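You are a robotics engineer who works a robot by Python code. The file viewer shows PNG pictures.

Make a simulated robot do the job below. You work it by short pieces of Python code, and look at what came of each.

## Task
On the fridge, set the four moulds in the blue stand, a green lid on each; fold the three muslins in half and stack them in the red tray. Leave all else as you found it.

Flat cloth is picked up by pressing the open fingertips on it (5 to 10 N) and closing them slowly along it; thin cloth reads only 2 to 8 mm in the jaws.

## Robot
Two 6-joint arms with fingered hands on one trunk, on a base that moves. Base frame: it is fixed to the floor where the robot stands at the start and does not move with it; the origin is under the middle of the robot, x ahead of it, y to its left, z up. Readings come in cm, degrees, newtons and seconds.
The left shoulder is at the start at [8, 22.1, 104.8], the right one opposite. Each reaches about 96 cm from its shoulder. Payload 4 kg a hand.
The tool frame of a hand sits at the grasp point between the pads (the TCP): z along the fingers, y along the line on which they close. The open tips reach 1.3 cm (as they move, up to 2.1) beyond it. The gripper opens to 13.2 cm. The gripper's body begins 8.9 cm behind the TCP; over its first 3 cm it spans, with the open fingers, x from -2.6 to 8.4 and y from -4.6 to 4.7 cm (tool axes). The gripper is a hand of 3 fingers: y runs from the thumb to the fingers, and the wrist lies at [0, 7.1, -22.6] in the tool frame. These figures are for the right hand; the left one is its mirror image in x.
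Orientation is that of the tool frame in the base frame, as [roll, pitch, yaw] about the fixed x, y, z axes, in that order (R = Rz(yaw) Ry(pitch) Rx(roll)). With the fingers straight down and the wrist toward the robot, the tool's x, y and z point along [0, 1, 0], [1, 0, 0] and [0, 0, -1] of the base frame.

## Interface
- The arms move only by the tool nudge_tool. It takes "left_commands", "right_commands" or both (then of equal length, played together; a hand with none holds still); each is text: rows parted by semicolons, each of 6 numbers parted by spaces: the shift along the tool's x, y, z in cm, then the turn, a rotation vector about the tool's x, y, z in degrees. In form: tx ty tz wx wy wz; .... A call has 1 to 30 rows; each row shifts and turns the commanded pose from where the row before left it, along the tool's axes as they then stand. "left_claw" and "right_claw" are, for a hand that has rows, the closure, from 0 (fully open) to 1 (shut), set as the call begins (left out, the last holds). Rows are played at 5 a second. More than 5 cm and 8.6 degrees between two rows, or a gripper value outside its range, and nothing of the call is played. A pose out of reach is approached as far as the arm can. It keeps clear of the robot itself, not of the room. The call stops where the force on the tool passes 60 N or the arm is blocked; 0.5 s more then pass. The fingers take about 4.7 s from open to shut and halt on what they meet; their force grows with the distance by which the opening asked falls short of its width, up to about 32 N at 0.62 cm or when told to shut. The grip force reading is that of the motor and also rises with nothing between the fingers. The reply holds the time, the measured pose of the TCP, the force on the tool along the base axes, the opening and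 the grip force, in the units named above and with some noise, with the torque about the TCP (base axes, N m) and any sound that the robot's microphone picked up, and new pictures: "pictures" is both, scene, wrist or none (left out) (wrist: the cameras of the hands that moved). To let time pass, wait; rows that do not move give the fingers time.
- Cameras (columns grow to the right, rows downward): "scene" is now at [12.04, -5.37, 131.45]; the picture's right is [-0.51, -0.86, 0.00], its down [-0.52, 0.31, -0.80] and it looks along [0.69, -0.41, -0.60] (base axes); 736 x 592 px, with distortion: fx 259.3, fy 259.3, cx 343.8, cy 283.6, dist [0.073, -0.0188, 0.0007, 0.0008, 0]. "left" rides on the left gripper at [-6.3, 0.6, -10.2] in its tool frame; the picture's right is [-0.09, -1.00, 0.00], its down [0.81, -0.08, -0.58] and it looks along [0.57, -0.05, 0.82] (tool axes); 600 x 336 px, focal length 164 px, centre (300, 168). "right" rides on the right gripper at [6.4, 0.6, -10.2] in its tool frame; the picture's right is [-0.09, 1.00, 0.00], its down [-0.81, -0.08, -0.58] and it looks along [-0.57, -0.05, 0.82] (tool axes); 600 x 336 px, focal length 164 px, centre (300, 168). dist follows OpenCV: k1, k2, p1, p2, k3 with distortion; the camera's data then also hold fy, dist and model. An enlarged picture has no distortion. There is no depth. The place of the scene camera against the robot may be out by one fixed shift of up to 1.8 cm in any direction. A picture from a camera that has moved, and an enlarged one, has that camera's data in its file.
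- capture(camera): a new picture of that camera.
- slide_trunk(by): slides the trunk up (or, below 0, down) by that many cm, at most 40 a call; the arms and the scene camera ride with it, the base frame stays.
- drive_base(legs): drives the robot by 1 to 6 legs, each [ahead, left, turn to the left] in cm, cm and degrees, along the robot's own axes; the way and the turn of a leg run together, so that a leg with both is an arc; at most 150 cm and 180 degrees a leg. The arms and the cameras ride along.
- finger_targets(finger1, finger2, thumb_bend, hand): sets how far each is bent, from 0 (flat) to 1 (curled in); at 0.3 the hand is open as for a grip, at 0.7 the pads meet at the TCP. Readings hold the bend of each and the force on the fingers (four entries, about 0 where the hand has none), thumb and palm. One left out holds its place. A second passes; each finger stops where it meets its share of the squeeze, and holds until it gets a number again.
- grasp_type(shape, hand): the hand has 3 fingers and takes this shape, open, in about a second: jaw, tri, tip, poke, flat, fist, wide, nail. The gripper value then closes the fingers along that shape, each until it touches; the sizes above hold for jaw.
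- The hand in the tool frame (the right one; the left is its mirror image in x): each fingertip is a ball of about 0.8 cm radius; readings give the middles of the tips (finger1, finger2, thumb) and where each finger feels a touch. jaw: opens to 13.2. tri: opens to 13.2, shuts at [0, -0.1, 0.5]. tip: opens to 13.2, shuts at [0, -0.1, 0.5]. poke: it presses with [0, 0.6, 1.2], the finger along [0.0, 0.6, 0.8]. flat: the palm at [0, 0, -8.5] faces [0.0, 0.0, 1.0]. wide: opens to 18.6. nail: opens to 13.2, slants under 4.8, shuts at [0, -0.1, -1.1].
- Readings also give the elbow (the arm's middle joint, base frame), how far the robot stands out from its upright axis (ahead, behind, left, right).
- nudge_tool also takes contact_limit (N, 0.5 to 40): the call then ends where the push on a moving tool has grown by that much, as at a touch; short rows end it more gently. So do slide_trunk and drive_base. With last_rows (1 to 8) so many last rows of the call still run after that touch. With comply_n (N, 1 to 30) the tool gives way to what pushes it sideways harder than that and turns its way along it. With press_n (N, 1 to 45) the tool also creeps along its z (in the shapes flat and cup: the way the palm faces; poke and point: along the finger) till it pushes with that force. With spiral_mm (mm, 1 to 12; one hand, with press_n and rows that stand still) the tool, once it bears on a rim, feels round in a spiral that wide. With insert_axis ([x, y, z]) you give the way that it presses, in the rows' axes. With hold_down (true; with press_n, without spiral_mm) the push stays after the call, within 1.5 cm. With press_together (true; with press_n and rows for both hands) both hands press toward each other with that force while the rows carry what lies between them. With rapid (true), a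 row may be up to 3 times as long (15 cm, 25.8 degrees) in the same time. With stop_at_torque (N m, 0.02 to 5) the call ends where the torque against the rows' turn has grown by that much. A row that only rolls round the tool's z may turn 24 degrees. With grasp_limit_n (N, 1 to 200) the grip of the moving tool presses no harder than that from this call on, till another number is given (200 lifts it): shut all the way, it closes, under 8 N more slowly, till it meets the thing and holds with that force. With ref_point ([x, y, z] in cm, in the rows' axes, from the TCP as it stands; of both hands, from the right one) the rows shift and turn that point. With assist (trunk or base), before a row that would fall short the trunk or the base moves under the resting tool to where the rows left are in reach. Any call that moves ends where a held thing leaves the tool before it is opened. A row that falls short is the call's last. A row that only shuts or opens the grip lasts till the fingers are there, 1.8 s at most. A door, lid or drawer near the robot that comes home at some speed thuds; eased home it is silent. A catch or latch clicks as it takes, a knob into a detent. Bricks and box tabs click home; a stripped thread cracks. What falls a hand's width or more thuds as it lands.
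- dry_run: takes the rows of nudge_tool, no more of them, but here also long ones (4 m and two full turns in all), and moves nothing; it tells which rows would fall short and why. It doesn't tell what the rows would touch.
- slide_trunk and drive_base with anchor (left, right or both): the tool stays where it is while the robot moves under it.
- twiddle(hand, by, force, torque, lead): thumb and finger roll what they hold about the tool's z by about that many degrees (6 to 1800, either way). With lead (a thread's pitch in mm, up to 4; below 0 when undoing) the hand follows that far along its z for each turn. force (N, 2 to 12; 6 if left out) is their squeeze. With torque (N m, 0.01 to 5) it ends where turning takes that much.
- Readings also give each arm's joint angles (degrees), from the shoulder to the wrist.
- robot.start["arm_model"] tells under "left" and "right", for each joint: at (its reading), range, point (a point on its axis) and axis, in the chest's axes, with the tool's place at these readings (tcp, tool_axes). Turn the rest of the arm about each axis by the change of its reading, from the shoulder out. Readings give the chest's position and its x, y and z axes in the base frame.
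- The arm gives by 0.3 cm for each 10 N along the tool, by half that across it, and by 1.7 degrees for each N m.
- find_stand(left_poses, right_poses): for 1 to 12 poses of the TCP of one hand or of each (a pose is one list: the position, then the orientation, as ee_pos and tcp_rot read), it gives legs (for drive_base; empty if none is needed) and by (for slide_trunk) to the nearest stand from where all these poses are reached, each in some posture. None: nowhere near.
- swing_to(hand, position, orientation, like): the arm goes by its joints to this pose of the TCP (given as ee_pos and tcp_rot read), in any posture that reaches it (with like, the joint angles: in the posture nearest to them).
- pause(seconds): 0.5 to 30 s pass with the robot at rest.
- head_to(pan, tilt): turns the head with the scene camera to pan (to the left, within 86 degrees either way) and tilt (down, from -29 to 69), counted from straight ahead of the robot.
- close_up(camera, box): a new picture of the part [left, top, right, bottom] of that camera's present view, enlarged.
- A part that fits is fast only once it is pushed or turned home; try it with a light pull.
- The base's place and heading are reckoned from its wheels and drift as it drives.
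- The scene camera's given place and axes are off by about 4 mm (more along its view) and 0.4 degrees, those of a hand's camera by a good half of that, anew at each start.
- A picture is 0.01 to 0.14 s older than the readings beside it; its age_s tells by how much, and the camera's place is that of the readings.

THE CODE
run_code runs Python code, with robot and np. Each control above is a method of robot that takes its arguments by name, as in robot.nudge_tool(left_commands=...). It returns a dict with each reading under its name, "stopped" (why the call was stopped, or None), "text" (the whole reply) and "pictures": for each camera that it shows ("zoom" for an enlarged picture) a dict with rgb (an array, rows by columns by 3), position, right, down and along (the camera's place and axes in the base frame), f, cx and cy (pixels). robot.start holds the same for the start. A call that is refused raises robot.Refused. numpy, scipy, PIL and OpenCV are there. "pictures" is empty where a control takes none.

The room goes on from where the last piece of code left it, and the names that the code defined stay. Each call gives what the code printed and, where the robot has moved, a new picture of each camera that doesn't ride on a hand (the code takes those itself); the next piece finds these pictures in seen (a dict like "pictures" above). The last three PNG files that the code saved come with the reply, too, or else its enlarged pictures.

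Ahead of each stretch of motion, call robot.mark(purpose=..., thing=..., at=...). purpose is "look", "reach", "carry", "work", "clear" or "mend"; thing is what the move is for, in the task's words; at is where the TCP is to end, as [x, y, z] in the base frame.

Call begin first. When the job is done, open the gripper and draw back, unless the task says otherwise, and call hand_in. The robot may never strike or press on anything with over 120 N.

Request:
begin()

```text
The code runs in /workdir/runs/start0.
t: 0.0
left_ee_pos: [53.2, 68.54, 64.49]
left_tcp_rot: [159.2, -20.3, 93.6]
left_ft_force: [0.0, 0.0, 0.0]
left_wrist_torque: [0.0, 0.0, 0.0]
left_grip_width: 13.18
left_grip_force: 0.0
left_shape: jaw
left_bend: [0.3, 0.3, 0.3]
left_finger forces: [0.0, 0.0, 0.0, 0.1, 0.1, 0.1]
left_fingertips: [[-1.23, 7.4, 0.47], [1.23, 7.42, 0.49], [0.03, -7.53, 0.48]]
left_joint angles: [40.9, 36.6, 0.0, 76.1, -30.0, -113.5, -45.8]
left_elbow: [27.2, 38.7, 77.0]
right_ee_pos: [9.51, -88.11, 110.21]
right_tcp_rot: [-180.0, 0.1, 90.1]
right_ft_force: [0.0, 0.0, 0.0]
right_wrist_torque: [0.0, 0.0, 0.0]
right_grip_width: 13.18
right_grip_force: 0.0
right_shape: jaw
right_bend: [0.3, 0.3, 0.3]
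right_finger forces: [0.0, 0.0, 0.0, 0.0, 0.0, 0.1]
right_fingertips: [[1.22, 7.35, 0.45], [-1.17, 7.46, 0.5], [0.05, -7.56, 0.33]]
right_joint angles: [82.8, 108.6, 0.0, 9.0, -44.7, -115.1, -103.5]
right_elbow: [12.3, -56.1, 120.4]
trunk travel left (down, up): [-30.1, 53.9]
robot x, y, heading: [0.09, -0.06, 0.0]
stands out: [62.0, 29.0, 70.0, 93.0]
chest position: [0.19, -0.09, 104.8]
chest axes: [[1.0, 0.0, -0.0018], [0.0, 1.0, 0.0009], [0.0018, -0.0009, 1.0]]
head pan, tilt: [-30.8, 36.8]
at 0 s; pictures: scene
```

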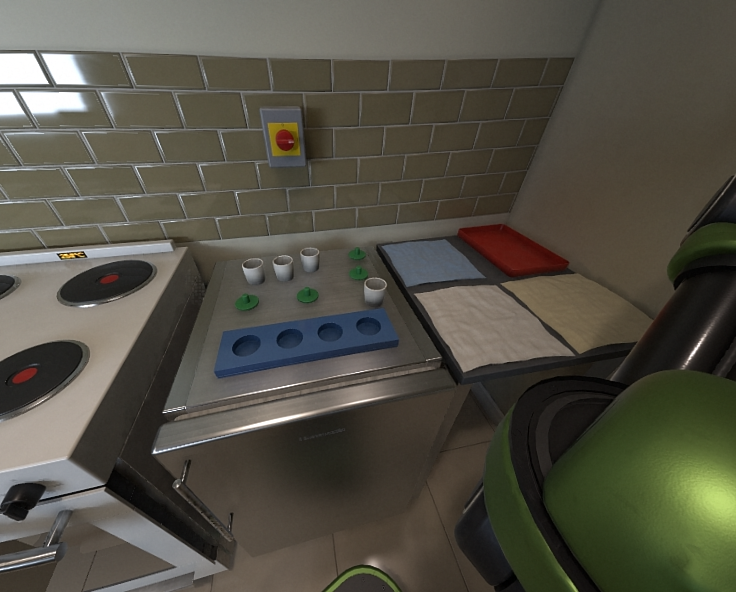

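```python
import json
print(robot.start.keys())
for k,v in robot.start.items():
    if k not in ('pictures','text'): print(k, v)
p=robot.start['pictures']['scene']
print({k:v for k,v in p.items() if k!='rgb'})
print([m for m in dir(robot) if not m.startswith('_')])
z1=robot.close_up(camera='scene', box=[200,225,420,400])
z2=robot.close_up(camera='scene', box=[370,200,670,400])
print(z1['text'])
print({k:v for k,v in z1['pictures']['zoom'].items() if k!='rgb'}, z1['pictures']['zoom']['rgb'].shape)
```

```text
dict_keys(['stopped', 'text', 't', 'left_ee_pos', 'left_tcp_rot', 'left_ft_force', 'left_wrist_torque', 'left_grip_width', 'left_grip_force', 'left_shape', 'left_bend', 'left_finger forces', 'left_fingertips', 'left_joint angles', 'left_elbow', 'right_ee_pos', 'right_tcp_rot', 'right_ft_force', 'right_wrist_torque', 'right_grip_width', 'right_grip_force', 'right_shape', 'right_bend', 'right_finger forces', 'right_fingertips', 'right_joint angles', 'right_elbow', 'trunk travel left (down, up)', 'robot x, y, heading', 'stands out', 'chest position', 'chest axes', 'head pan, tilt', 'pictures', 'arm_model'])
stopped None
t 0.0
left_ee_pos [53.2, 68.54, 64.49]
left_tcp_rot [159.2, -20.3, 93.6]
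left_ft_force [0.0, 0.0, 0.0]
left_wrist_torque [0.0, 0.0, 0.0]
left_grip_width 13.18
left_grip_force 0.0
left_shape jaw
left_bend [0.3, 0.3, 0.3]
left_finger forces [0.0, 0.0, 0.0, 0.1, 0.1, 0.1]
left_fingertips [[-1.23, 7.4, 0.47], [1.23, 7.42, 0.49], [0.03, -7.53, 0.48]]
left_joint angles [40.9, 36.6, 0.0, 76.1, -30.0, -113.5, -45.8]
left_elbow [27.2, 38.7, 77.0]
right_ee_pos [9.51, -88.11, 110.21]
right_tcp_rot [-180.0, 0.1, 90.1]
right_ft_force [0.0, 0.0, 0.0]
right_wrist_torque [0.0, 0.0, 0.0]
right_grip_width 13.18
right_grip_force 0.0
right_shape jaw
right_bend [0.3, 0.3, 0.3]
right_finger forces [0.0, 0.0, 0.0, 0.0, 0.0, 0.1]
right_fingertips [[1.22, 7.35, 0.45], [-1.17, 7.46, 0.5], [0.05, -7.56, 0.33]]
right_joint angles [82.8, 108.6, 0.0, 9.0, -44.7, -115.1, -103.5]
right_elbow [12.3, -56.1, 120.4]
trunk travel left (down, up) [-30.1, 53.9]
robot x, y, heading [0.09, -0.06, 0.0]
stands out [62.0, 29.0, 70.0, 93.0]
chest position [0.19, -0.09, 104.8]
chest axes [[1.0, 0.0, -0.0018], [0.0, 1.0, 0.0009], [0.0018, -0.0009, 1.0]]
head pan, tilt [-30.8, 36.8]
arm_model {'left': {'at': [40.92, 36.61, 0.0, 76.1, -29.96, -113.55, -45.78], 'range': [[-107.0, 107.0], [-66.0, 124.0], [0.0, 0.0], [2.0, 147.0], [-164.0, 164.0], [-115.0, 115.0], [-172.0, 172.0]], 'point': [[7.79, 22.19, 10.37], [7.81, 22.18, 0.01], [12.9, 26.56, -9.02], [27.06, 38.79, -27.81], [35.79, 46.37, -27.08], [51.99, 60.43, -18.09], [49.57, 62.56, -24.3]], 'axis': [[-0.0018, 0.0009, 1.0], [0.655, -0.7556, 0.0019], [0.0, 0.0, 0.0], [0.655, -0.7556, 0.0019], [-0.6963, -0.6046, -0.3867], [0.714, -0.5288, -0.4589], [0.3451, -0.3045, 0.8878]], 'slides': [False, False, False, False, False, False, False], 'tcp': [52.96, 68.65, -40.23], 'tool_axes': [[-0.0614, 0.9366, 0.3451], [0.9393, -0.0628, 0.3374], [0.3377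, 0.3448, -0.8758]]}, 'right': {'at': [82.77, 108.62, 0.0, 9.03, -44.73, -115.14, -103.51], 'range': [[-107.0, 107.0], [-66.0, 124.0], [0.0, 0.0], [2.0, 147.0], [-164.0, 164.0], [-115.0, 115.0], [-172.0, 172.0]], 'point': [[7.79, -21.98, 10.41], [7.81, -21.99, 0.05], [9.15, -32.56, 3.65], [12.1, -56.03, 15.65], [13.54, -67.39, 17.38], [16.11, -87.82, 28.19], [11.63, -87.84, 22.82]], 'axis': [[0.0018, -0.0009, -1.0], [-0.9921, -0.1258, -0.0017], [0.0, 0.0, 0.0], [-0.9921, -0.1258, -0.0017], [0.1106, -0.8784, 0.4649], [-0.7469, 0.2351, 0.6219], [-0.6405, -0.0035, -0.7679]], 'slides': [False, False, False, False, False, False, False], 'tcp': [9.11, -87.91, 5.61], 'tool_axes': [[-0.0011, 1.0, -0.0036], [1.0, 0.0011, 0.003], [0.003, -0.0036, -1.0]]}}
{'position': array([ 12.04,  -5.37, 131.45]), 'right': array([-5.125e-01, -8.587e-01,  2.000e-04]), 'down': array([-0.5156,  0.3076, -0.7997]), 'along': array([ 0.6867, -0.4099, -0.6004]), 'f': 259.3, 'cx': 343.8, 'cy': 283.6, 'fy': 259.3, 'dist': array([ 0.073 , -0.0188,  0.0007,  0.0008,  0.    ]), 'model': 'radial', 'age_s': 0.042}
['Refused', 'start']
3.40 times; it has an f, cx and cy of its own
{'position': array([ 12.04,  -5.37, 131.45]), 'right': array([-5.125e-01, -8.587e-01,  2.000e-04]), 'down': array([-0.5156,  0.3076, -0.7997]), 'along': array([ 0.6867, -0.4099, -0.6004]), 'f': 880.8, 'cx': 479.0, 'cy': 198.7, 'age_s': 0.042} (589, 736, 3)
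at 0 s; pictures: 002_zoom.png, 003_zoom.png
```

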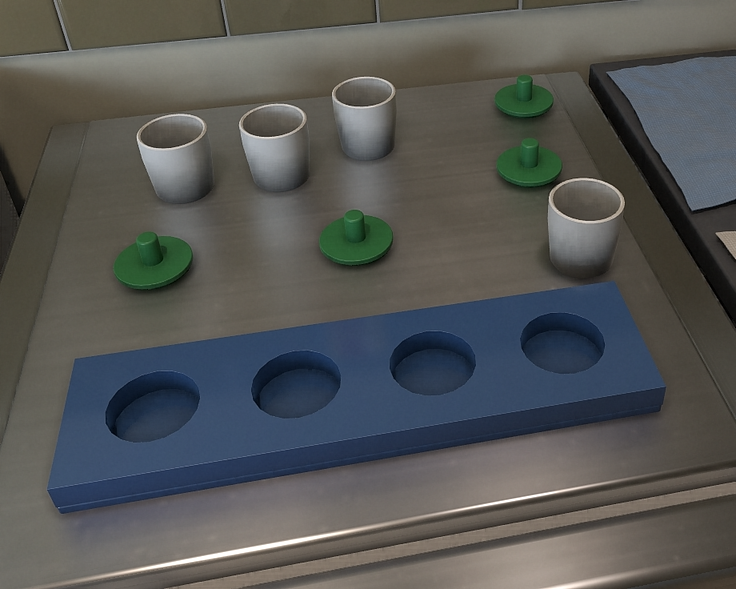

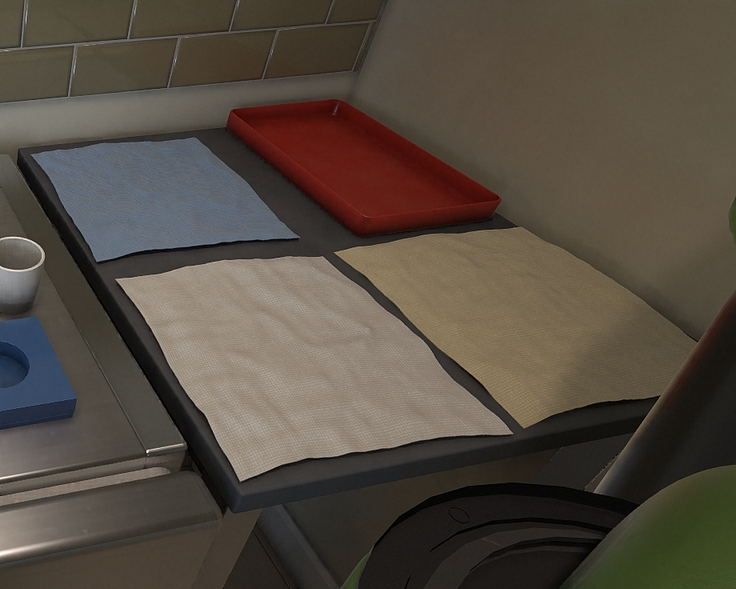

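```python
import cv2, os
from PIL import Image
from scipy.spatial.transform import Rotation as Rot
np.set_printoptions(precision=2, suppress=True, linewidth=150)
def ray(p,u,v):
    if 'dist' in p and p.get('dist') is not None:
        K=np.array([[p['f'],0,p['cx']],[0,p.get('fy',p['f']),p['cy']],[0,0,1]],float)
        xy=cv2.undistortPointsIter(np.array([[[u,v]]],float),K,np.array(p['dist'],float),None,None,(3,100,1e-9))[0,0]
    else:
        xy=[(u-p['cx'])/p['f'],(v-p['cy'])/p['f']]
    d=np.array(p['along'])+xy[0]*np.array(p['right'])+xy[1]*np.array(p['down'])
    return np.array(p['position'],float), d/np.linalg.norm(d)
def onz(p,u,v,z):
    o,d=ray(p,u,v); return o+d*(z-o[2])/d[2]
def proj(p,X):
    X=np.atleast_2d(np.array(X,float))-np.array(p['position'])
    x=X@np.array(p['right']);y=X@np.array(p['down']);z=X@np.array(p['along'])
    x=x/z;y=y/z
    if 'dist' in p and p.get('dist') is not None:
        k1,k2,p1,p2,k3=p['dist'];r2=x*x+y*y
        f=1+k1*r2+k2*r2*r2+k3*r2**3
        x,y=x*f+2*p1*x*y+p2*(r2+2*x*x), y*f+p1*(r2+2*y*y)+2*p2*x*y
    return np.stack([p['cx']+p['f']*x,p['cy']+p.get('fy',p['f'])*y],1)
def tri(rays):
    A=np.zeros((3,3));b=np.zeros(3)
    for o,d in rays:
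        M=np.eye(3)-np.outer(d,d);A+=M;b+=M@o
    X=np.linalg.solve(A,b)
    return X,[float(np.linalg.norm(np.cross(X-o,d))) for o,d in rays]
def save(p,name,scale=1):
    a=p['rgb'] if isinstance(p,dict) else p
    im=Image.fromarray(np.asarray(a,np.uint8))
    if scale!=1: im=im.resize((int(im.width*scale),int(im.height*scale)),Image.LANCZOS)
    im.save(name)
def cam(p): return {k:v for k,v in p.items() if k!='rgb'}
S0=robot.start['pictures']['scene']; Z1=z1['pictures']['zoom']; Z2=z2['pictures']['zoom']
L0=robot.capture(camera='left')['pictures']['left']; R0=robot.capture(camera='right')['pictures']['right']
print(cam(L0));print(cam(R0))
save(L0,'l0.png',1.5);save(R0,'r0.png',1.5)
for z in (80,85,90):
    print(z,[onz(Z1,*uv,z) for uv in [(60,513),(662,411),(52,125),(577,72)]], [onz(Z2,*uv,z) for uv in [(17,150),(236,496),(241,481),(514,433),(117,278),(323,256)]])
```

```text
{'position': array([50.66, 59.02, 71.34]), 'right': array([-0.93, -0.02, -0.36]), 'down': array([-0.31,  0.57,  0.76]), 'along': array([ 0.19,  0.82, -0.54]), 'f': 163.7, 'cx': 300.0, 'cy': 168.0, 'age_s': 0.04}
{'position': array([ 10.12, -81.71, 120.36]), 'right': array([ 1.  , -0.09, -0.  ]), 'down': array([-0.07, -0.81,  0.58]), 'along': array([-0.06, -0.57, -0.82]), 'f': 163.7, 'cx': 300.0, 'cy': 168.0, 'age_s': 0.031}
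80 [array([55.4 ,  0.92, 80.  ]), array([ 41.62, -38.72,  80.  ]), array([106.37,  -7.24,  80.  ]), array([ 86.65, -63.64,  80.  ])] [array([ 87.09, -65.69,  80.  ]), array([ 28.  , -45.03,  80.  ]), array([ 28.77, -46.6 ,  80.  ]), array([ 19.24, -72.61,  80.  ]), array([ 55.21, -56.9 ,  80.  ]), array([ 45.3 , -82.01,  80.  ])]
85 [array([51.18,  0.31, 85.  ]), array([ 38.74, -35.48,  85.  ]), array([97.2 , -7.05, 85.  ]), array([ 79.4 , -57.98,  85.  ])] [array([ 79.8 , -59.83,  85.  ]), array([ 26.45, -41.17,  85.  ]), array([ 27.15, -42.6 ,  85.  ]), array([ 18.54, -66.07,  85.  ]), array([ 51.01, -51.89,  85.  ]), array([ 42.07, -74.56,  85.  ])]
90 [array([46.97, -0.3 , 90.  ]), array([ 35.87, -32.24,  90.  ]), array([88.04, -6.87, 90.  ]), array([ 72.15, -52.32,  90.  ])] [array([ 72.51, -53.96,  90.  ]), array([ 24.9 , -37.32,  90.  ]), array([ 25.52, -38.59,  90.  ]), array([ 17.84, -59.54,  90.  ]), array([ 46.82, -46.88,  90.  ]), array([ 38.84, -67.11,  90.  ])]
at 0 s; pictures: l0.png, r0.png
```

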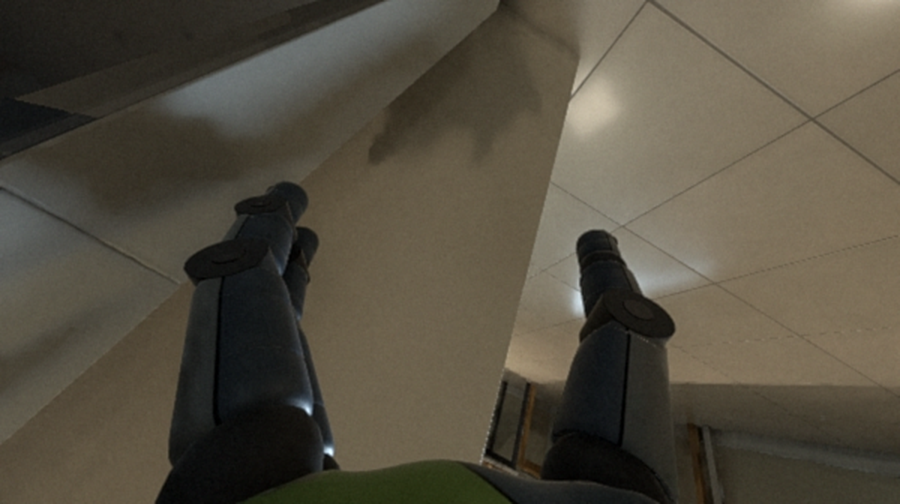

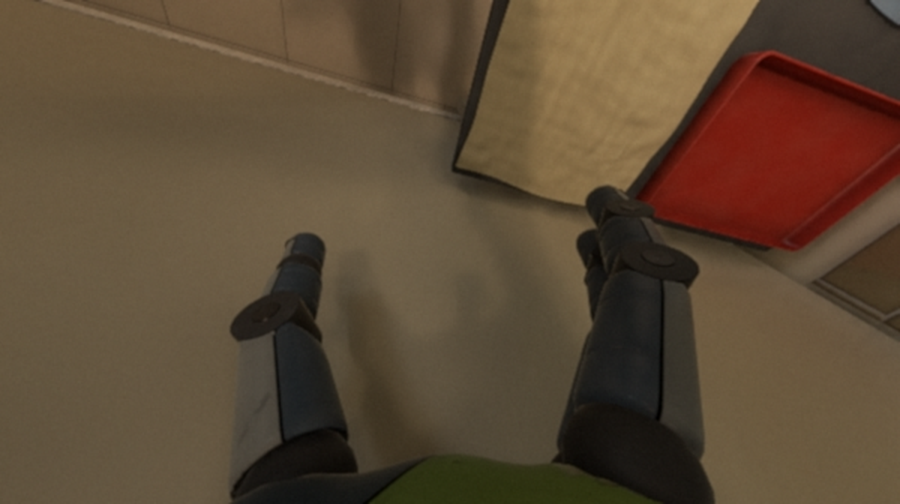

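```python
zr=robot.close_up(camera='right', box=[280,0,600,180])['pictures']['zoom']
print(cam(zr), zr['rgb'].shape)
print(tri([ray(R0,765/1.5,52/1.5),ray(Z2,365,219)]))
print(tri([ray(R0,795/1.5,250/1.5),ray(Z2,340,100)]))
za=robot.close_up(camera='scene', box=[440,215,580,295])['pictures']['zoom']
zb=robot.close_up(camera='scene', box=[360,230,500,400])['pictures']['zoom']
```

```text
{'position': array([ 10.12, -81.71, 120.36]), 'right': array([ 1.  , -0.09, -0.  ]), 'down': array([-0.07, -0.81,  0.58]), 'along': array([-0.06, -0.57, -0.82]), 'f': 305.6, 'cx': 40.0, 'cy': 313.6, 'age_s': 0.031} (336, 600, 3)
(array([ 42.95, -82.43,  87.05]), [0.23026244269260443, 0.2302624426926259])
(array([  64.23, -109.77,   87.11]), [0.03486735146444172, 0.034867351464454605])
at 0 s; pictures: 006_zoom.png, 007_zoom.png, 008_zoom.png
```

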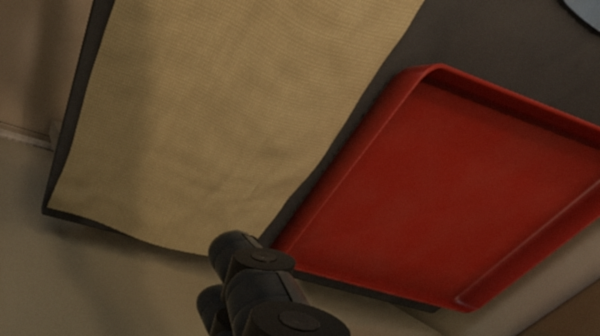

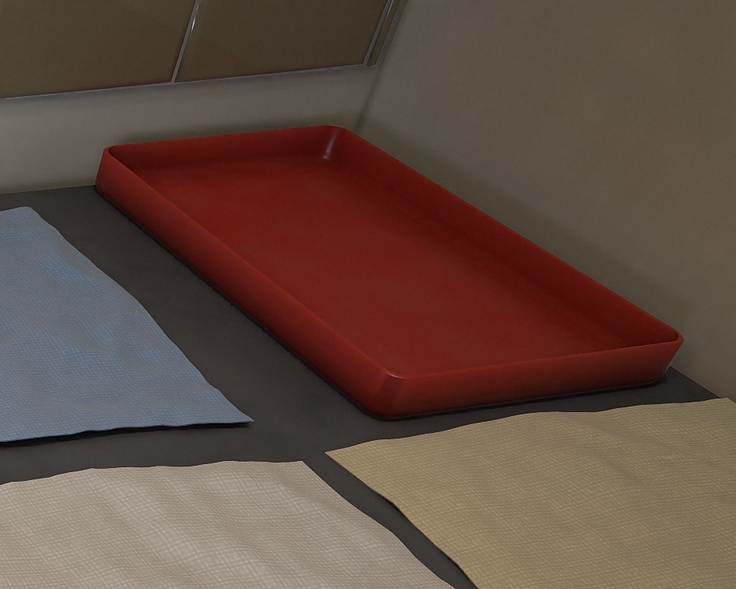

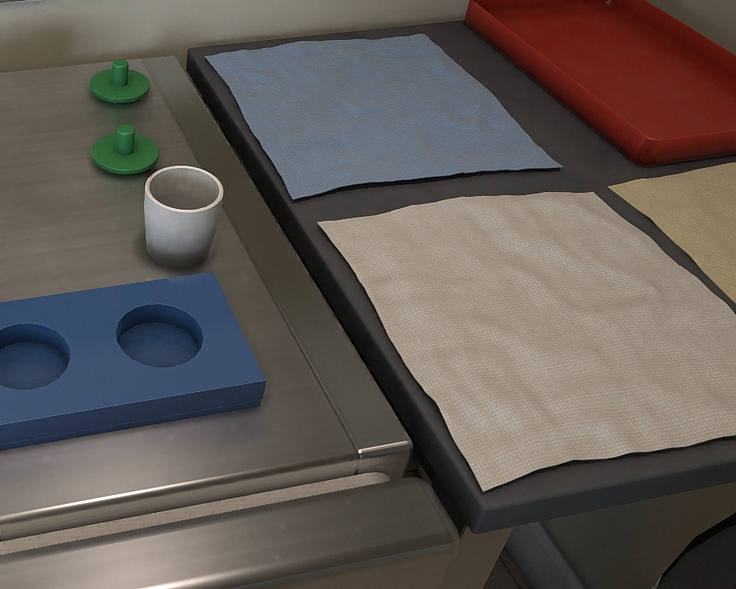

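```python
def ortho(pics,z,c,ang,xr,yr,s=8,grid=10,name=None):
    # plan view: up = direction ang (deg), origin c; xr along (ahead), yr left
    a=np.radians(ang);ex=np.array([np.cos(a),np.sin(a)]);ey=np.array([-np.sin(a),np.cos(a)])
    H=int((xr[1]-xr[0])*s);W=int((yr[1]-yr[0])*s)
    xs=xr[1]-(np.arange(H)+.5)/s; ys=yr[1]-(np.arange(W)+.5)/s
    XX,YY=np.meshgrid(xs,ys,indexing='ij')
    P=np.stack([c[0]+XX*ex[0]+YY*ey[0],c[1]+XX*ex[1]+YY*ey[1],np.full_like(XX,z)],-1).reshape(-1,3)
    out=np.zeros((H,W,3),np.uint8)
    for p in pics:
        uv=proj(p,P).reshape(H,W,2).astype(np.float32)
        fr=((P-p['position'])@np.array(p['along'])>0).reshape(H,W)
        h,w=p['rgb'].shape[:2]
        m=fr&(uv[...,0]>0)&(uv[...,0]<w-1)&(uv[...,1]>0)&(uv[...,1]<h-1)
        im=cv2.remap(np.ascontiguousarray(p['rgb']),uv[...,0],uv[...,1],cv2.INTER_CUBIC)
        out[m]=im[m]
    if grid:
        o2=out.copy()
        for x in np.arange(np.ceil(xr[0]/grid)*grid,xr[1],grid):
            r=int((xr[1]-x)*s);cv2.line(o2,(0,r),(W,r),(255,255,0),1);cv2.putText(out,'%d'%x,(2,r-2),0,.45,(255,255,0),1);cv2.putText(o2,'%d'%x,(2,r-2),0,.45,(255,255,0),1)
        for y in np.arange(np.ceil(yr[0]/grid)*grid,yr[1],grid):
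            r=int((yr[1]-y)*s);cv2.line(o2,(r,0),(r,H),(255,255,0),1);cv2.putText(out,'%d'%y,(r+2,12),0,.45,(255,255,0),1);cv2.putText(o2,'%d'%y,(r+2,12),0,.45,(255,255,0),1)
        out=cv2.addWeighted(out,.7,o2,.3,0)
    if name: save(out,name)
    return out
_=ortho([S0,Z1,Z2],84.6,(0,0),0,(-10,120),(-130,40),s=6,name='plan.png')
```

```text
at 0 s; pictures: plan.png
```

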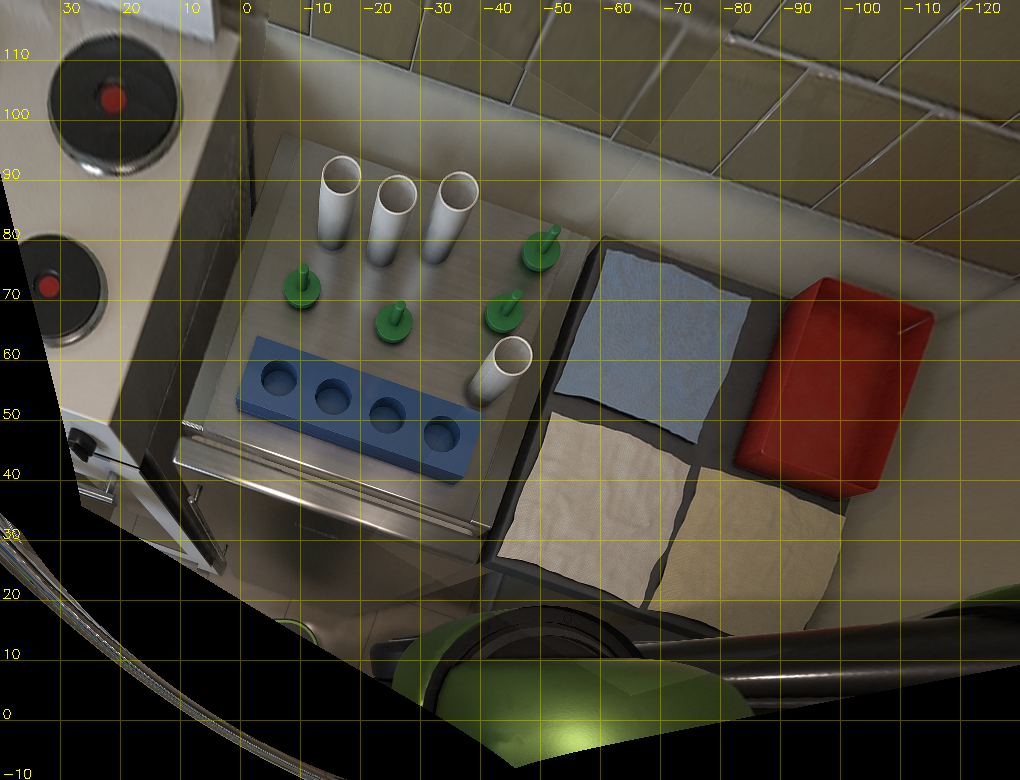

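```python
robot.mark(purpose='look', thing='room beside the left arm', at=[53.2,68.5,64.5])
r=robot.head_to(pan=22,tilt=45)
S1=r['pictures']['scene']; print(cam(S1)); print(r['text'])
```

```text
{'position': array([ 12.03,   3.45, 130.03]), 'right': array([ 0.38, -0.93, -0.  ]), 'down': array([-0.66, -0.27, -0.71]), 'along': array([ 0.65,  0.27, -0.71]), 'f': 259.3, 'cx': 343.8, 'cy': 283.6, 'fy': 259.3, 'dist': array([ 0.07, -0.02,  0.  ,  0.  ,  0.  ]), 'model': 'radial', 'age_s': 0.02}
t: 1.6
left_ee_pos: [53.18, 68.53, 64.48]
left_tcp_rot: [159.3, -20.3, 93.6]
left_ft_force: [0.1, 0.0, 0.0]
left_wrist_torque: [0.0, 0.01, 0.0]
left_grip_width: 13.18
left_grip_force: 0.0
left_shape: jaw
left_bend: [0.3, 0.3, 0.3]
left_finger forces: [0.1, 0.1, 0.0, 0.0, 0.1, 0.0]
left_fingertips: [[-1.23, 7.4, 0.47], [1.23, 7.42, 0.49], [0.03, -7.53, 0.48]]
left_joint angles: [40.9, 36.6, 0.0, 76.1, -30.0, -113.5, -45.8]
left_elbow: [27.2, 38.7, 77.0]
right_ee_pos: [9.51, -88.08, 110.21]
right_tcp_rot: [-179.9, 0.0, 90.1]
right_ft_force: [-0.1, 0.0, 0.3]
right_wrist_torque: [0.02, -0.05, 0.0]
right_grip_width: 13.18
right_grip_force: 0.0
right_shape: jaw
right_bend: [0.3, 0.3, 0.3]
right_finger forces: [0.0, 0.0, 0.0, 0.1, 0.0, 0.1]
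right_fingertips: [[1.22, 7.35, 0.45], [-1.17, 7.46, 0.5], [0.05, -7.56, 0.33]]
right_joint angles: [82.7, 108.6, 0.0, 9.1, -44.8, -115.2, -103.6]
right_elbow: [12.3, -56.1, 120.4]
trunk travel left (down, up): [-30.1, 53.9]
robot x, y, heading: [0.09, -0.06, 0.0]
stands out: [62.0, 29.0, 70.0, 93.0]
chest position: [0.19, -0.09, 104.8]
chest axes: [[1.0, 0.0, -0.0018], [0.0, 1.0, 0.0009], [0.0018, -0.0009, 1.0]]
head pan, tilt: [22.1, 45.1]
at 2 s; pictures: scene
```

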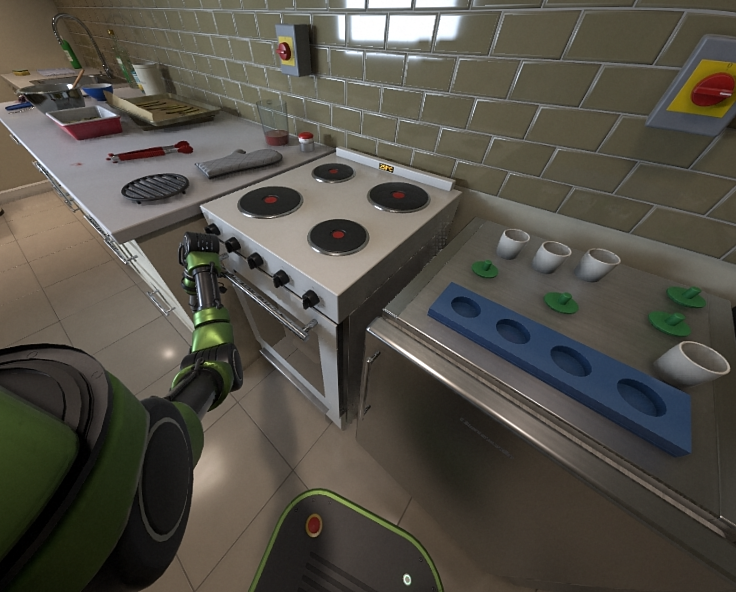

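```python
Z3=robot.close_up(camera='scene', box=[410,200,736,470])['pictures']['zoom']
print(cam(Z3),Z3['rgb'].shape)
AM=robot.start['arm_model']
def rodr(a,t):
    a=np.array(a,float);return Rot.from_rotvec(a/np.linalg.norm(a)*np.radians(t)).as_matrix()
JI=[0,1,3,4,5,6]
def fk(h,q,full=False):
    m=AM[h];R=np.eye(3);t=np.zeros(3);pts=[];axs=[]
    for i in range(7):
        p=R@np.array(m['point'][i])+t;pts.append(p)
        if i==2: axs.append(np.zeros(3));continue
        a=R@np.array(m['axis'][i]);axs.append(a/np.linalg.norm(a))
        Ri=rodr(a,q[i]-m['at'][i]);R=Ri@R;t=Ri@(t-p)+p
    P=R@np.array(m['tcp'])+t;T=R@np.array(m['tool_axes']).T
    return (P,T,np.array(pts),np.array(axs)) if full else (P,T)
for h in ('left','right'):
    P,T=fk(h,AM[h]['at']);print(P,T,Rot.from_euler('xyz',robot.start[h+'_tcp_rot'],degrees=True).as_matrix())
    P,T,pts,axs=fk(h,[0,0,0,0,0,0,0],True);print(h,P,T,pts,axs,sep='\n')
for z in (15,20,25,30): print(z,[onz(S1,*uv,z) for uv in [(315,489),(400,530),(283,515),(440,585),(252,590)]])
print([onz(S1,*uv,0) for uv in [(342,430),(358,440),(262,355)]])
```

```text
{'position': array([ 12.03,   3.45, 130.03]), 'right': array([ 0.38, -0.93, -0.  ]), 'down': array([-0.66, -0.27, -0.71]), 'along': array([ 0.65,  0.27, -0.71]), 'f': 581.4, 'cx': -114.3, 'cy': 185.3, 'age_s': 0.02} (589, 736, 3)
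[ 52.96  68.65 -40.23] [[-0.06  0.94  0.34]
 [ 0.94 -0.06  0.34]
 [ 0.35  0.34 -0.88]] [[-0.06  0.94  0.33]
 [ 0.94 -0.06  0.35]
 [ 0.35  0.33 -0.88]]
left
[ 17.04  22.09 -93.5 ]
[[-0.    0.76  0.64]
 [ 1.    0.   -0.  ]
 [-0.    0.64 -0.76]]
[[  7.79  22.19  10.37]
 [  7.81  22.18   0.01]
 [  7.83  22.16 -11.24]
 [ 11.67  22.14 -37.48]
 [  7.89  22.14 -48.43]
 [  7.93  22.11 -71.69]
 [  7.93  22.11 -78.69]]
[[-0.  0.  1.]
 [ 0. -1.  0.]
 [ 0.  0.  0.]
 [ 0. -1.  0.]
 [-0.  0.  1.]
 [ 0. -1.  0.]
 [-0.  0.  1.]]
[  9.11 -87.91   5.61] [[-0.  1.  0.]
 [ 1.  0. -0.]
 [-0.  0. -1.]] [[-0.  1.  0.]
 [ 1.  0. -0.]
 [-0. -0. -1.]]
right
[ 17.05 -22.07 -93.45]
[[-0.    0.76  0.64]
 [ 1.    0.   -0.  ]
 [-0.    0.64 -0.76]]
[[  7.79 -21.98  10.41]
 [  7.81 -21.99   0.05]
 [  7.83 -21.99 -11.2 ]
 [ 11.66 -22.02 -37.44]
 [  7.89 -22.03 -48.39]
 [  7.92 -22.05 -71.65]
 [  7.93 -22.06 -78.64]]
[[ 0. -0. -1.]
 [-0. -1.  0.]
 [ 0.  0.  0.]
 [-0. -1.  0.]
 [ 0. -0. -1.]
 [ 0. -1.  0.]
 [ 0. -0. -1.]]
15 [array([22.33, 18.51, 15.  ]), array([ 23.7 , -10.59,  15.  ]), array([12.81, 25.25, 15.  ]), array([ 17.28, -23.39,  15.  ]), array([-3.43, 25.14, 15.  ])]
20 [array([21.88, 17.86, 20.  ]), array([23.19, -9.98, 20.  ]), array([12.77, 24.3 , 20.  ]), array([ 17.05, -22.22,  20.  ]), array([-2.76, 24.2 , 20.  ])]
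25 [array([21.44, 17.2 , 25.  ]), array([22.68, -9.37, 25.  ]), array([12.74, 23.35, 25.  ]), array([ 16.83, -21.06,  25.  ]), array([-2.08, 23.25, 25.  ])]
30 [array([20.99, 16.55, 30.  ]), array([22.18, -8.76, 30.  ]), array([12.71, 22.4 , 30.  ]), array([ 16.6 , -19.89,  30.  ]), array([-1.41, 22.31, 30.  ])]
[array([46.08, 18.36,  0.  ]), array([45.18, 10.46,  0.  ]), array([63.68, 73.21,  0.  ])]
at 2 s; pictures: 011_zoom.png
```

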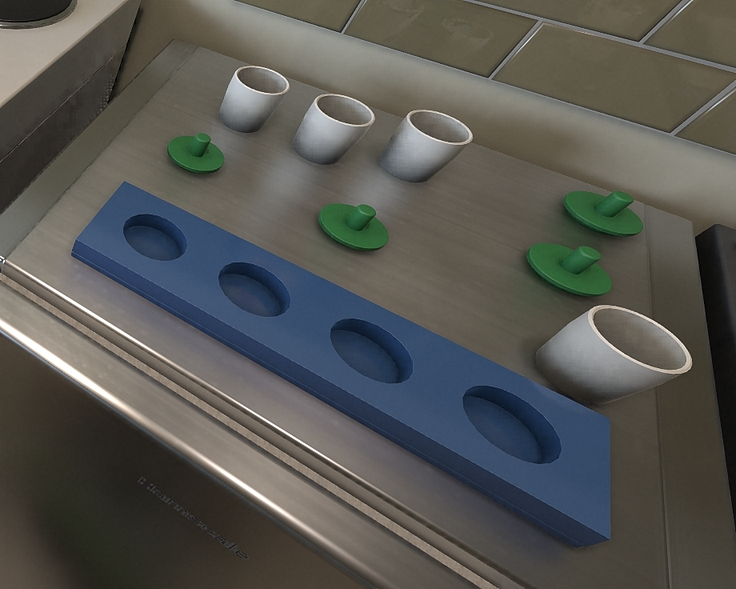

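```python
pairs={'sBL':((76,359),(124,182)),'sBR':((611,281),(611,419)),'sFR':((665,387),(611,540)),'sFL':((48,489),(76,240)),
'sFLb':((60,513),(71,255)),'sFRb':((661,411),(576,547)),
'm1':((172,131),(262,80)),'m2':((273,120),(344,110)),'m3':((364,92),(440,128)),'m4':((586,200),(640,340)),
'k1':((148,238),(203,137)),'k2':((354,215),(367,210)),'k3':((525,79),(624,197)),'k4':((530,143),(590,252))}
for k,(a,b) in pairs.items():
    X,e=tri([ray(Z1,*a),ray(Z3,*b)]);print(k,X,np.round(e[0],2))
A=-18.5
def room(P,a=None):
    a=np.radians(A if a is None else a);P=np.array(P,float);Q=P.copy()
    Q[...,0]=P[...,0]*np.cos(a)+P[...,1]*np.sin(a);Q[...,1]=-P[...,0]*np.sin(a)+P[...,1]*np.cos(a);return Q
def base(Q): return room(Q,-A)
_=ortho([S1,S0,Z1,Z2],84.6,(0,0),A,(20,115),(-100,40),s=7,name='plan.png')
```

```text
sBL [59.48 -3.13 88.72] 0.04
sBR [ 46.56 -36.69  89.99] 0.02
sFR [ 37.75 -34.15  89.22] 0.06
sFL [49.92  0.14 88.86] 0.03
sFLb [49.79  0.11 86.76] 0.07
sFRb [ 38.35 -34.81  85.98] 0.12
m1 [ 78.17 -15.17  92.1 ] 0.03
m2 [ 75.72 -23.04  91.95] 0.01
m3 [ 75.57 -31.46  92.23] 0.02
m4 [ 52.41 -38.64  92.49] 0.01
k1 [ 69.39 -10.27  88.99] 0.12
k2 [ 63.41 -24.69  89.37] 0.05
k3 [ 74.57 -47.87  89.4 ] 0.05
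k4 [ 65.04 -42.13  89.31] 0.09
at 2 s; pictures: plan.png
```

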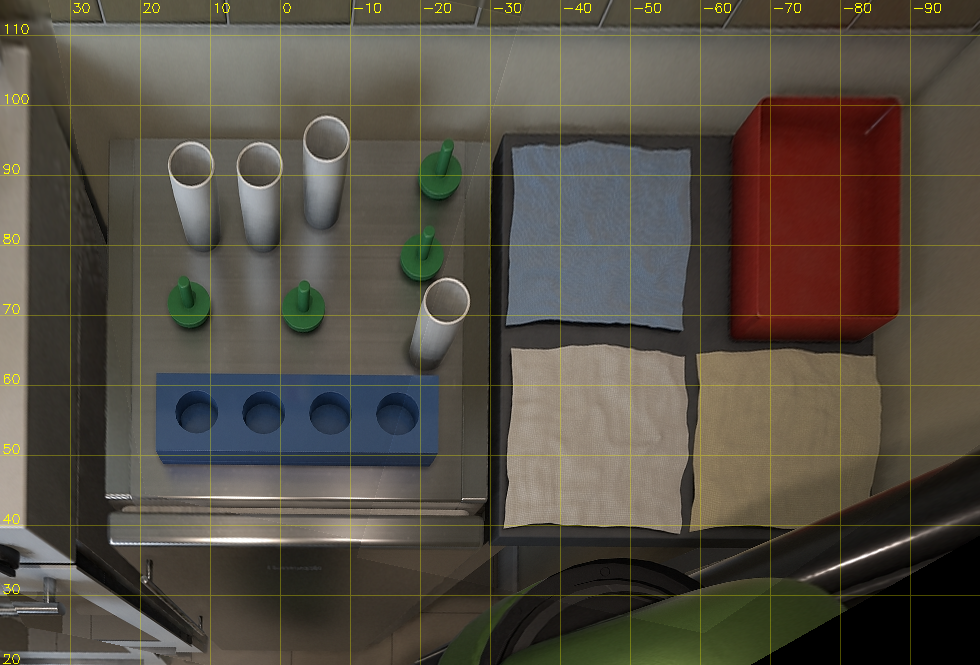

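```python
for z in (0,8): print('rwall',z,[room(onz(R0,u/1.5,v/1.5,z)) for u,v in [(40,0),(250,58),(455,112),(10,3),(455,119)]])
# table corners
for z in (84,85,86):
    print(z,[room(onz(Z2,*uv,z)) for uv in [(17,150),(236,496)]], room(onz(R0,453/1.5,170/1.5,z)), room(onz(R0,770/1.5,250/1.5,z)))
# room corner line
def az(p,u,v):
    o,d=ray(p,u,v);return room(o),room(d)
for p,uv in [(S0,(510,213)),(S0,(573,60)),(R0,(810/1.5,283/1.5))]:
    o,d=az(p,*uv);print(o,d,[o+d*(vv-o[1])/d[1] for vv in (-86,-88,-90)])
print(room([9.51,-88.11,110]),room([16.3,-87.9,133]),room([53.2,68.5,64.5]),room([52,60.4,86.7]))
print('stove knobs',[room(onz(S1,*uv,85)) for uv in [(212,229),(233,244),(256,260),(282,278),(310,299)]],[room(onz(S1,*uv,90)) for uv in [(200,206),(338,294),(461,192)]],[room(onz(S1,*uv,90)) for uv in [(113,236),(200,210)]])
```

```text
rwall 0 [array([-109.11,  -84.99,   -0.  ]), array([-41.33, -85.46,   0.  ]), array([ 40.  , -85.08,   0.  ]), array([-119.9 ,  -88.28,   -0.  ]), array([ 40.63, -87.65,   0.  ])]
rwall 8 [array([-99.49, -84.28,   8.  ]), array([-36.23, -84.72,   8.  ]), array([ 39.7 , -84.36,   8.  ]), array([-109.57,  -87.35,    8.  ]), array([ 40.29, -86.76,   8.  ])]
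84 [array([ 96.41, -32.06,  84.  ]), array([ 38.69, -31.29,  84.  ])] [ 38.37 -84.81  84.  ] [ 97.11 -85.63  84.  ]
85 [array([ 94.66, -31.41,  85.  ]), array([ 38.15, -30.65,  85.  ])] [ 38.29 -84.52  85.  ] [ 95.42 -85.32  85.  ]
86 [array([ 92.9 , -30.77,  86.  ]), array([ 37.61, -30.02,  86.  ])] [ 38.21 -84.23  86.  ] [ 93.72 -85.01  86.  ]
[ 13.12  -1.27 131.45] [ 0.67 -0.67 -0.32] [array([ 96.95, -86.  ,  90.91]), array([ 98.93, -88.  ,  89.95]), array([100.91, -90.  ,  89.  ])]
[ 13.12  -1.27 131.45] [ 0.71 -0.71  0.03] [array([ 97.45, -86.  , 135.23]), array([ 99.44, -88.  , 135.32]), array([101.43, -90.  , 135.4 ])]
[ 35.52 -74.28 120.36] [ 0.89 -0.18 -0.42] [array([ 92.12, -86.  ,  93.59]), array([101.78, -88.  ,  89.02]), array([111.44, -90.  ,  84.45])]
[ 36.98 -80.54 110.  ] [ 43.35 -78.19 133.  ] [28.72 81.84 64.5 ] [30.15 73.78 86.7 ]
stove knobs [array([36.13, 81.94, 85.  ]), array([35.93, 70.68, 85.  ]), array([35.86, 59.95, 85.  ]), array([35.81, 49.31, 85.  ]), array([35.44, 38.97, 85.  ])] [array([37.5 , 87.39, 90.  ]), array([37.43, 31.98, 90.  ]), array([97.18, 31.42, 90.  ])] [array([15.48, 88.78, 90.  ]), array([36.3 , 85.22, 90.  ])]
at 2 s; pictures: none, as the robot has not moved
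```

```python
def Rz(t): t=np.radians(t);c,s=np.cos(t),np.sin(t);return np.array([[c,-s,0],[s,c,0],[0,0,1]])
def Ry(t): t=np.radians(t);c,s=np.cos(t),np.sin(t);return np.array([[c,0,s],[0,1,0],[-s,0,c]])
def Rx(t): t=np.radians(t);c,s=np.cos(t),np.sin(t);return np.array([[1,0,0],[0,c,-s],[0,s,c]])
T0={};WT={}
for h in ('left','right'):
    P,T,pts,axs=fk(h,[0]*7,True);U,_,V=np.linalg.svd(T);T0[h]=U@V;WT[h]=T0[h].T@(pts[5]-P)
print(WT)
LIM=np.array(AM['left']['range'])
L1=np.hypot(3.85,37.48);o1=np.degrees(np.arctan2(3.85,37.48));L2=np.hypot(3.74,34.21);o2=-np.degrees(np.arctan2(3.74,34.21))
def ik(h,P,T):
    # chest frame; returns list of (margin,q,reach)
    s=1 if h=='left' else -1
    W=np.array(P)+T@WT[h]-np.array([7.81,22.1*s,0.03])
    az=np.degrees(np.arctan2(W[1],W[0]));r=np.hypot(W[0],W[1]);D=np.hypot(r,W[2])
    if D>L1+L2 or D<10: return []
    b=np.degrees(np.arccos(np.clip((D*D-L1*L1-L2*L2)/(2*L1*L2),-1,1)))
    th=np.degrees(np.arctan2(r,-W[2]));ga=np.degrees(np.arctan2(L2*np.sin(np.radians(b)),L1+L2*np.cos(np.radians(b))))
    q2=th-ga-o1;q4=b+o1-o2
    M=(Rz(az)@Ry(-(q2+q4))).T@T@T0[h].T
    a,bb,c=Rot.from_matrix(M).as_euler('ZYZ',degrees=True)
    out=[]
    for (a_,b_,c_) in ((a,bb,c),(a+180,-bb,c+180)):
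        w=lambda x:(x+180)%360-180
        q=np.array([s*az,q2,0,q4,s*w(a_),-b_,s*w(c_)])
        m=min(np.minimum(q-LIM[:,0],LIM[:,1]-q)[JI])
        out.append((m,q,D))
    return sorted(out,key=lambda x:-x[0])
for h in ('left','right'):
    print(ik(h,*fk(h,AM[h]['at'])))
def toolR(yaw,lean=0,leandir=0):
    # fingers down, tool y at azimuth yaw; the hand's body leans by `lean` toward azimuth leandir
    T=Rz(yaw)@np.array([[0,1,0],[1,0,0],[0,0,-1.]])
    return Rz(leandir)@Ry(lean)@Rz(-leandir)@T
def ikw(h,P,T,st):
    # st=(x,y,heading,chest z) in the same frame as P,T
    Rb=Rz(st[2]);return ik(h,Rb.T@(np.array(P,float)-np.array([st[0],st[1],st[3]])),Rb.T@T)
def best(h,P,T,st,br=None):
    s=ikw(h,P,T,st)
    if br is not None: s=[x for x in s if np.sign(x[1][5])==br]
    return s[0] if s else (-99,None,99)
for st in [(9,-48,0,120),(9,-48,0,130),(8,-48,-15,120),(8,-48,-15,130),(6,-45,-30,120)]:
    print(st)
    for lean in (0,20,35):
        for yaw in (90,-90):
            T=toolR(yaw,lean,180)
            print(' lean',lean,'yaw',yaw,'L',[(round(best('left',P,T,st)[0]),round(best('left',P,T,st)[2])) for P in [(89,-45,85.5),(60,-45,85.5),(60,-72,85.5),(89,-78,100),(89,-68,87)]],
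              'R',[(round(best('right',P,T,st)[0]),round(best('right',P,T,st)[2])) for P in [(73,-45,85.5),(44,-45,85.5),(44,-72,85.5),(73,-78,100),(73,-68,87)]])
```

```text
{'left': array([ -0.  ,   7.07, -22.55]), 'right': array([  0.01,   7.07, -22.56])}
[(np.float64(1.5938267122519392), array([  40.94,   36.64,    0.  ,   75.9 ,  -29.92, -113.41,  -45.69]), np.float64(61.22918528739846)), (np.float64(1.5938267122519392), array([ 40.94,  36.64,   0.  ,  75.9 , 150.08, 113.41, 134.31]), np.float64(61.22918528739846))]
[(np.float64(-3.6729217569905614), array([  82.8 ,  104.03,    0.  ,   18.67,  -46.56, -118.67, -107.55]), np.float64(71.97299003710543)), (np.float64(-3.6729217569905614), array([ 82.8 , 104.03,   0.  ,  18.67, 133.44, 118.67,  72.45]), np.float64(71.97299003710543))]
(9, -48, 0, 120)
 lean 0 yaw 90 L [(-99, 99), (1, 46), (24, 59), (-99, 99), (-99, 99)] R [(-10, 66), (-38, 44), (-19, 30), (-10, 56), (-6, 58)]
 lean 0 yaw -90 L [(-99, 99), (-23, 52), (-16, 70), (-99, 99), (-99, 99)] R [(13, 60), (2, 35), (-22, 31), (-17, 58), (-4, 57)]
 lean 20 yaw 90 L [(33, 67), (12, 40), (32, 54), (-99, 99), (-99, 99)] R [(-3, 60), (-29, 40), (-6, 24), (-3, 48), (4, 51)]
 lean 20 yaw -90 L [(20, 71), (-13, 46), (-13, 65), (-99, 99), (-99, 99)] R [(22, 53), (3, 30), (-10, 25), (-9, 51), (6, 50)]
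 lean 35 yaw 90 L [(41, 63), (15, 36), (41, 52), (-99, 99), (35, 70)] R [(5, 56), (-22, 39), (-10, 22), (6, 43), (14, 47)]
 lean 35 yaw -90 L [(23, 67), (-4, 43), (-8, 63), (-99, 99), (-99, 99)] R [(34, 50), (0, 28), (-8, 23), (0, 46), (17, 46)]
(9, -48, 0, 130)
 lean 0 yaw 90 L [(-99, 99), (12, 50), (35, 62), (-99, 99), (-99, 99)] R [(1, 68), (-29, 48), (-6, 35), (-3, 57), (3, 60)]
 lean 0 yaw -90 L [(-99, 99), (-14, 55), (2, 72), (-99, 99), (-99, 99)] R [(23, 63), (18, 39), (-11, 36), (-11, 59), (5, 60)]
 lean 20 yaw 90 L [(40, 70), (27, 44), (42, 58), (-99, 99), (-99, 99)] R [(6, 63), (-21, 44), (5, 31), (6, 49), (14, 54)]
 lean 20 yaw -90 L [(-99, 99), (-4, 50), (-3, 68), (-99, 99), (-99, 99)] R [(35, 57), (13, 35), (3, 32), (-2, 52), (16, 53)]
 lean 35 yaw 90 L [(53, 66), (25, 42), (43, 56), (-99, 99), (-99, 99)] R [(13, 60), (-15, 44), (4, 30), (17, 45), (25, 51)]
 lean 35 yaw -90 L [(34, 70), (5, 48), (0, 66), (-99, 99), (-99, 99)] R [(47, 54), (12, 35), (6, 31), (8, 47), (28, 50)]
(8, -48, -15, 120)
 lean 0 yaw 90 L [(20, 69), (-3, 42), (19, 54), (-99, 99), (-99, 99)] R [(-99, 99), (-33, 49), (-17, 37), (-4, 63), (1, 65)]
 lean 0 yaw -90 L [(-99, 99), (-25, 47), (-25, 65), (-99, 99), (-99, 99)] R [(21, 67), (4, 41), (-18, 37), (-9, 65), (4, 64)]
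 lean 20 yaw 90 L [(25, 62), (10, 35), (27, 50), (-99, 99), (43, 69)] R [(5, 66), (-23, 45), (-5, 30), (3, 55), (9, 58)]
 lean 20 yaw -90 L [(11, 66), (-15, 41), (-19, 61), (-99, 99), (-99, 99)] R [(28, 60), (13, 35), (-6, 31), (-2, 57), (12, 57)]
 lean 35 yaw 90 L [(35, 58), (7, 32), (37, 47), (43, 69), (52, 65)] R [(11, 62), (-15, 43), (-1, 27), (11, 50), (18, 53)]
 lean 35 yaw -90 L [(18, 62), (-6, 38), (-13, 59), (-99, 99), (-99, 99)] R [(38, 56), (9, 33), (0, 28), (6, 52), (22, 52)]
(8, -48, -15, 130)
 lean 0 yaw 90 L [(20, 72), (9, 45), (31, 57), (-99, 99), (-99, 99)] R [(-99, 99), (-24, 53), (-6, 41), (3, 64), (11, 67)]
 lean 0 yaw -90 L [(-99, 99), (-16, 50), (-14, 67), (-99, 99), (-99, 99)] R [(33, 70), (17, 45), (-7, 41), (-2, 65), (14, 67)]
 lean 20 yaw 90 L [(36, 65), (22, 40), (39, 53), (-99, 99), (24, 72)] R [(15, 69), (-15, 49), (9, 36), (11, 56), (18, 61)]
 lean 20 yaw -90 L [(22, 69), (-6, 45), (-10, 64), (-99, 99), (-99, 99)] R [(40, 63), (23, 40), (7, 36), (5, 58), (22, 60)]
 lean 35 yaw 90 L [(46, 61), (18, 38), (41, 52), (37, 70), (48, 68)] R [(20, 66), (-8, 47), (11, 34), (21, 52), (28, 57)]
 lean 35 yaw -90 L [(28, 65), (3, 43), (-5, 62), (-99, 99), (-99, 99)] R [(51, 60), (20, 39), (12, 34), (14, 53), (33, 56)]
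(6, -45, -30, 120)
 lean 0 yaw 90 L [(15, 67), (-5, 39), (17, 52), (-99, 99), (-99, 99)] R [(-99, 99), (-25, 53), (-11, 44), (14, 71), (-99, 99)]
 lean 0 yaw -90 L [(4, 70), (-27, 44), (-29, 62), (-99, 99), (-99, 99)] R [(-99, 99), (3, 47), (-16, 45), (-99, 99), (-99, 99)]
 lean 20 yaw 90 L [(22, 60), (8, 32), (26, 47), (33, 71), (40, 66)] R [(21, 72), (-15, 48), (1, 37), (14, 64), (19, 65)]
 lean 20 yaw -90 L [(8, 63), (-16, 39), (-22, 58), (-99, 99), (-99, 99)] R [(35, 67), (15, 40), (-5, 39), (7, 66), (19, 65)]
 lean 35 yaw 90 L [(32, 55), (3, 29), (32, 45), (46, 67), (48, 63)] R [(22, 68), (-6, 45), (10, 34), (21, 58), (27, 61)]
 lean 35 yaw -90 L [(16, 59), (-7, 36), (-16, 57), (-99, 99), (16, 71)] R [(43, 63), (17, 37), (7, 35), (13, 61), (27, 61)]
at 2 s; pictures: none, as the robot has not moved
```

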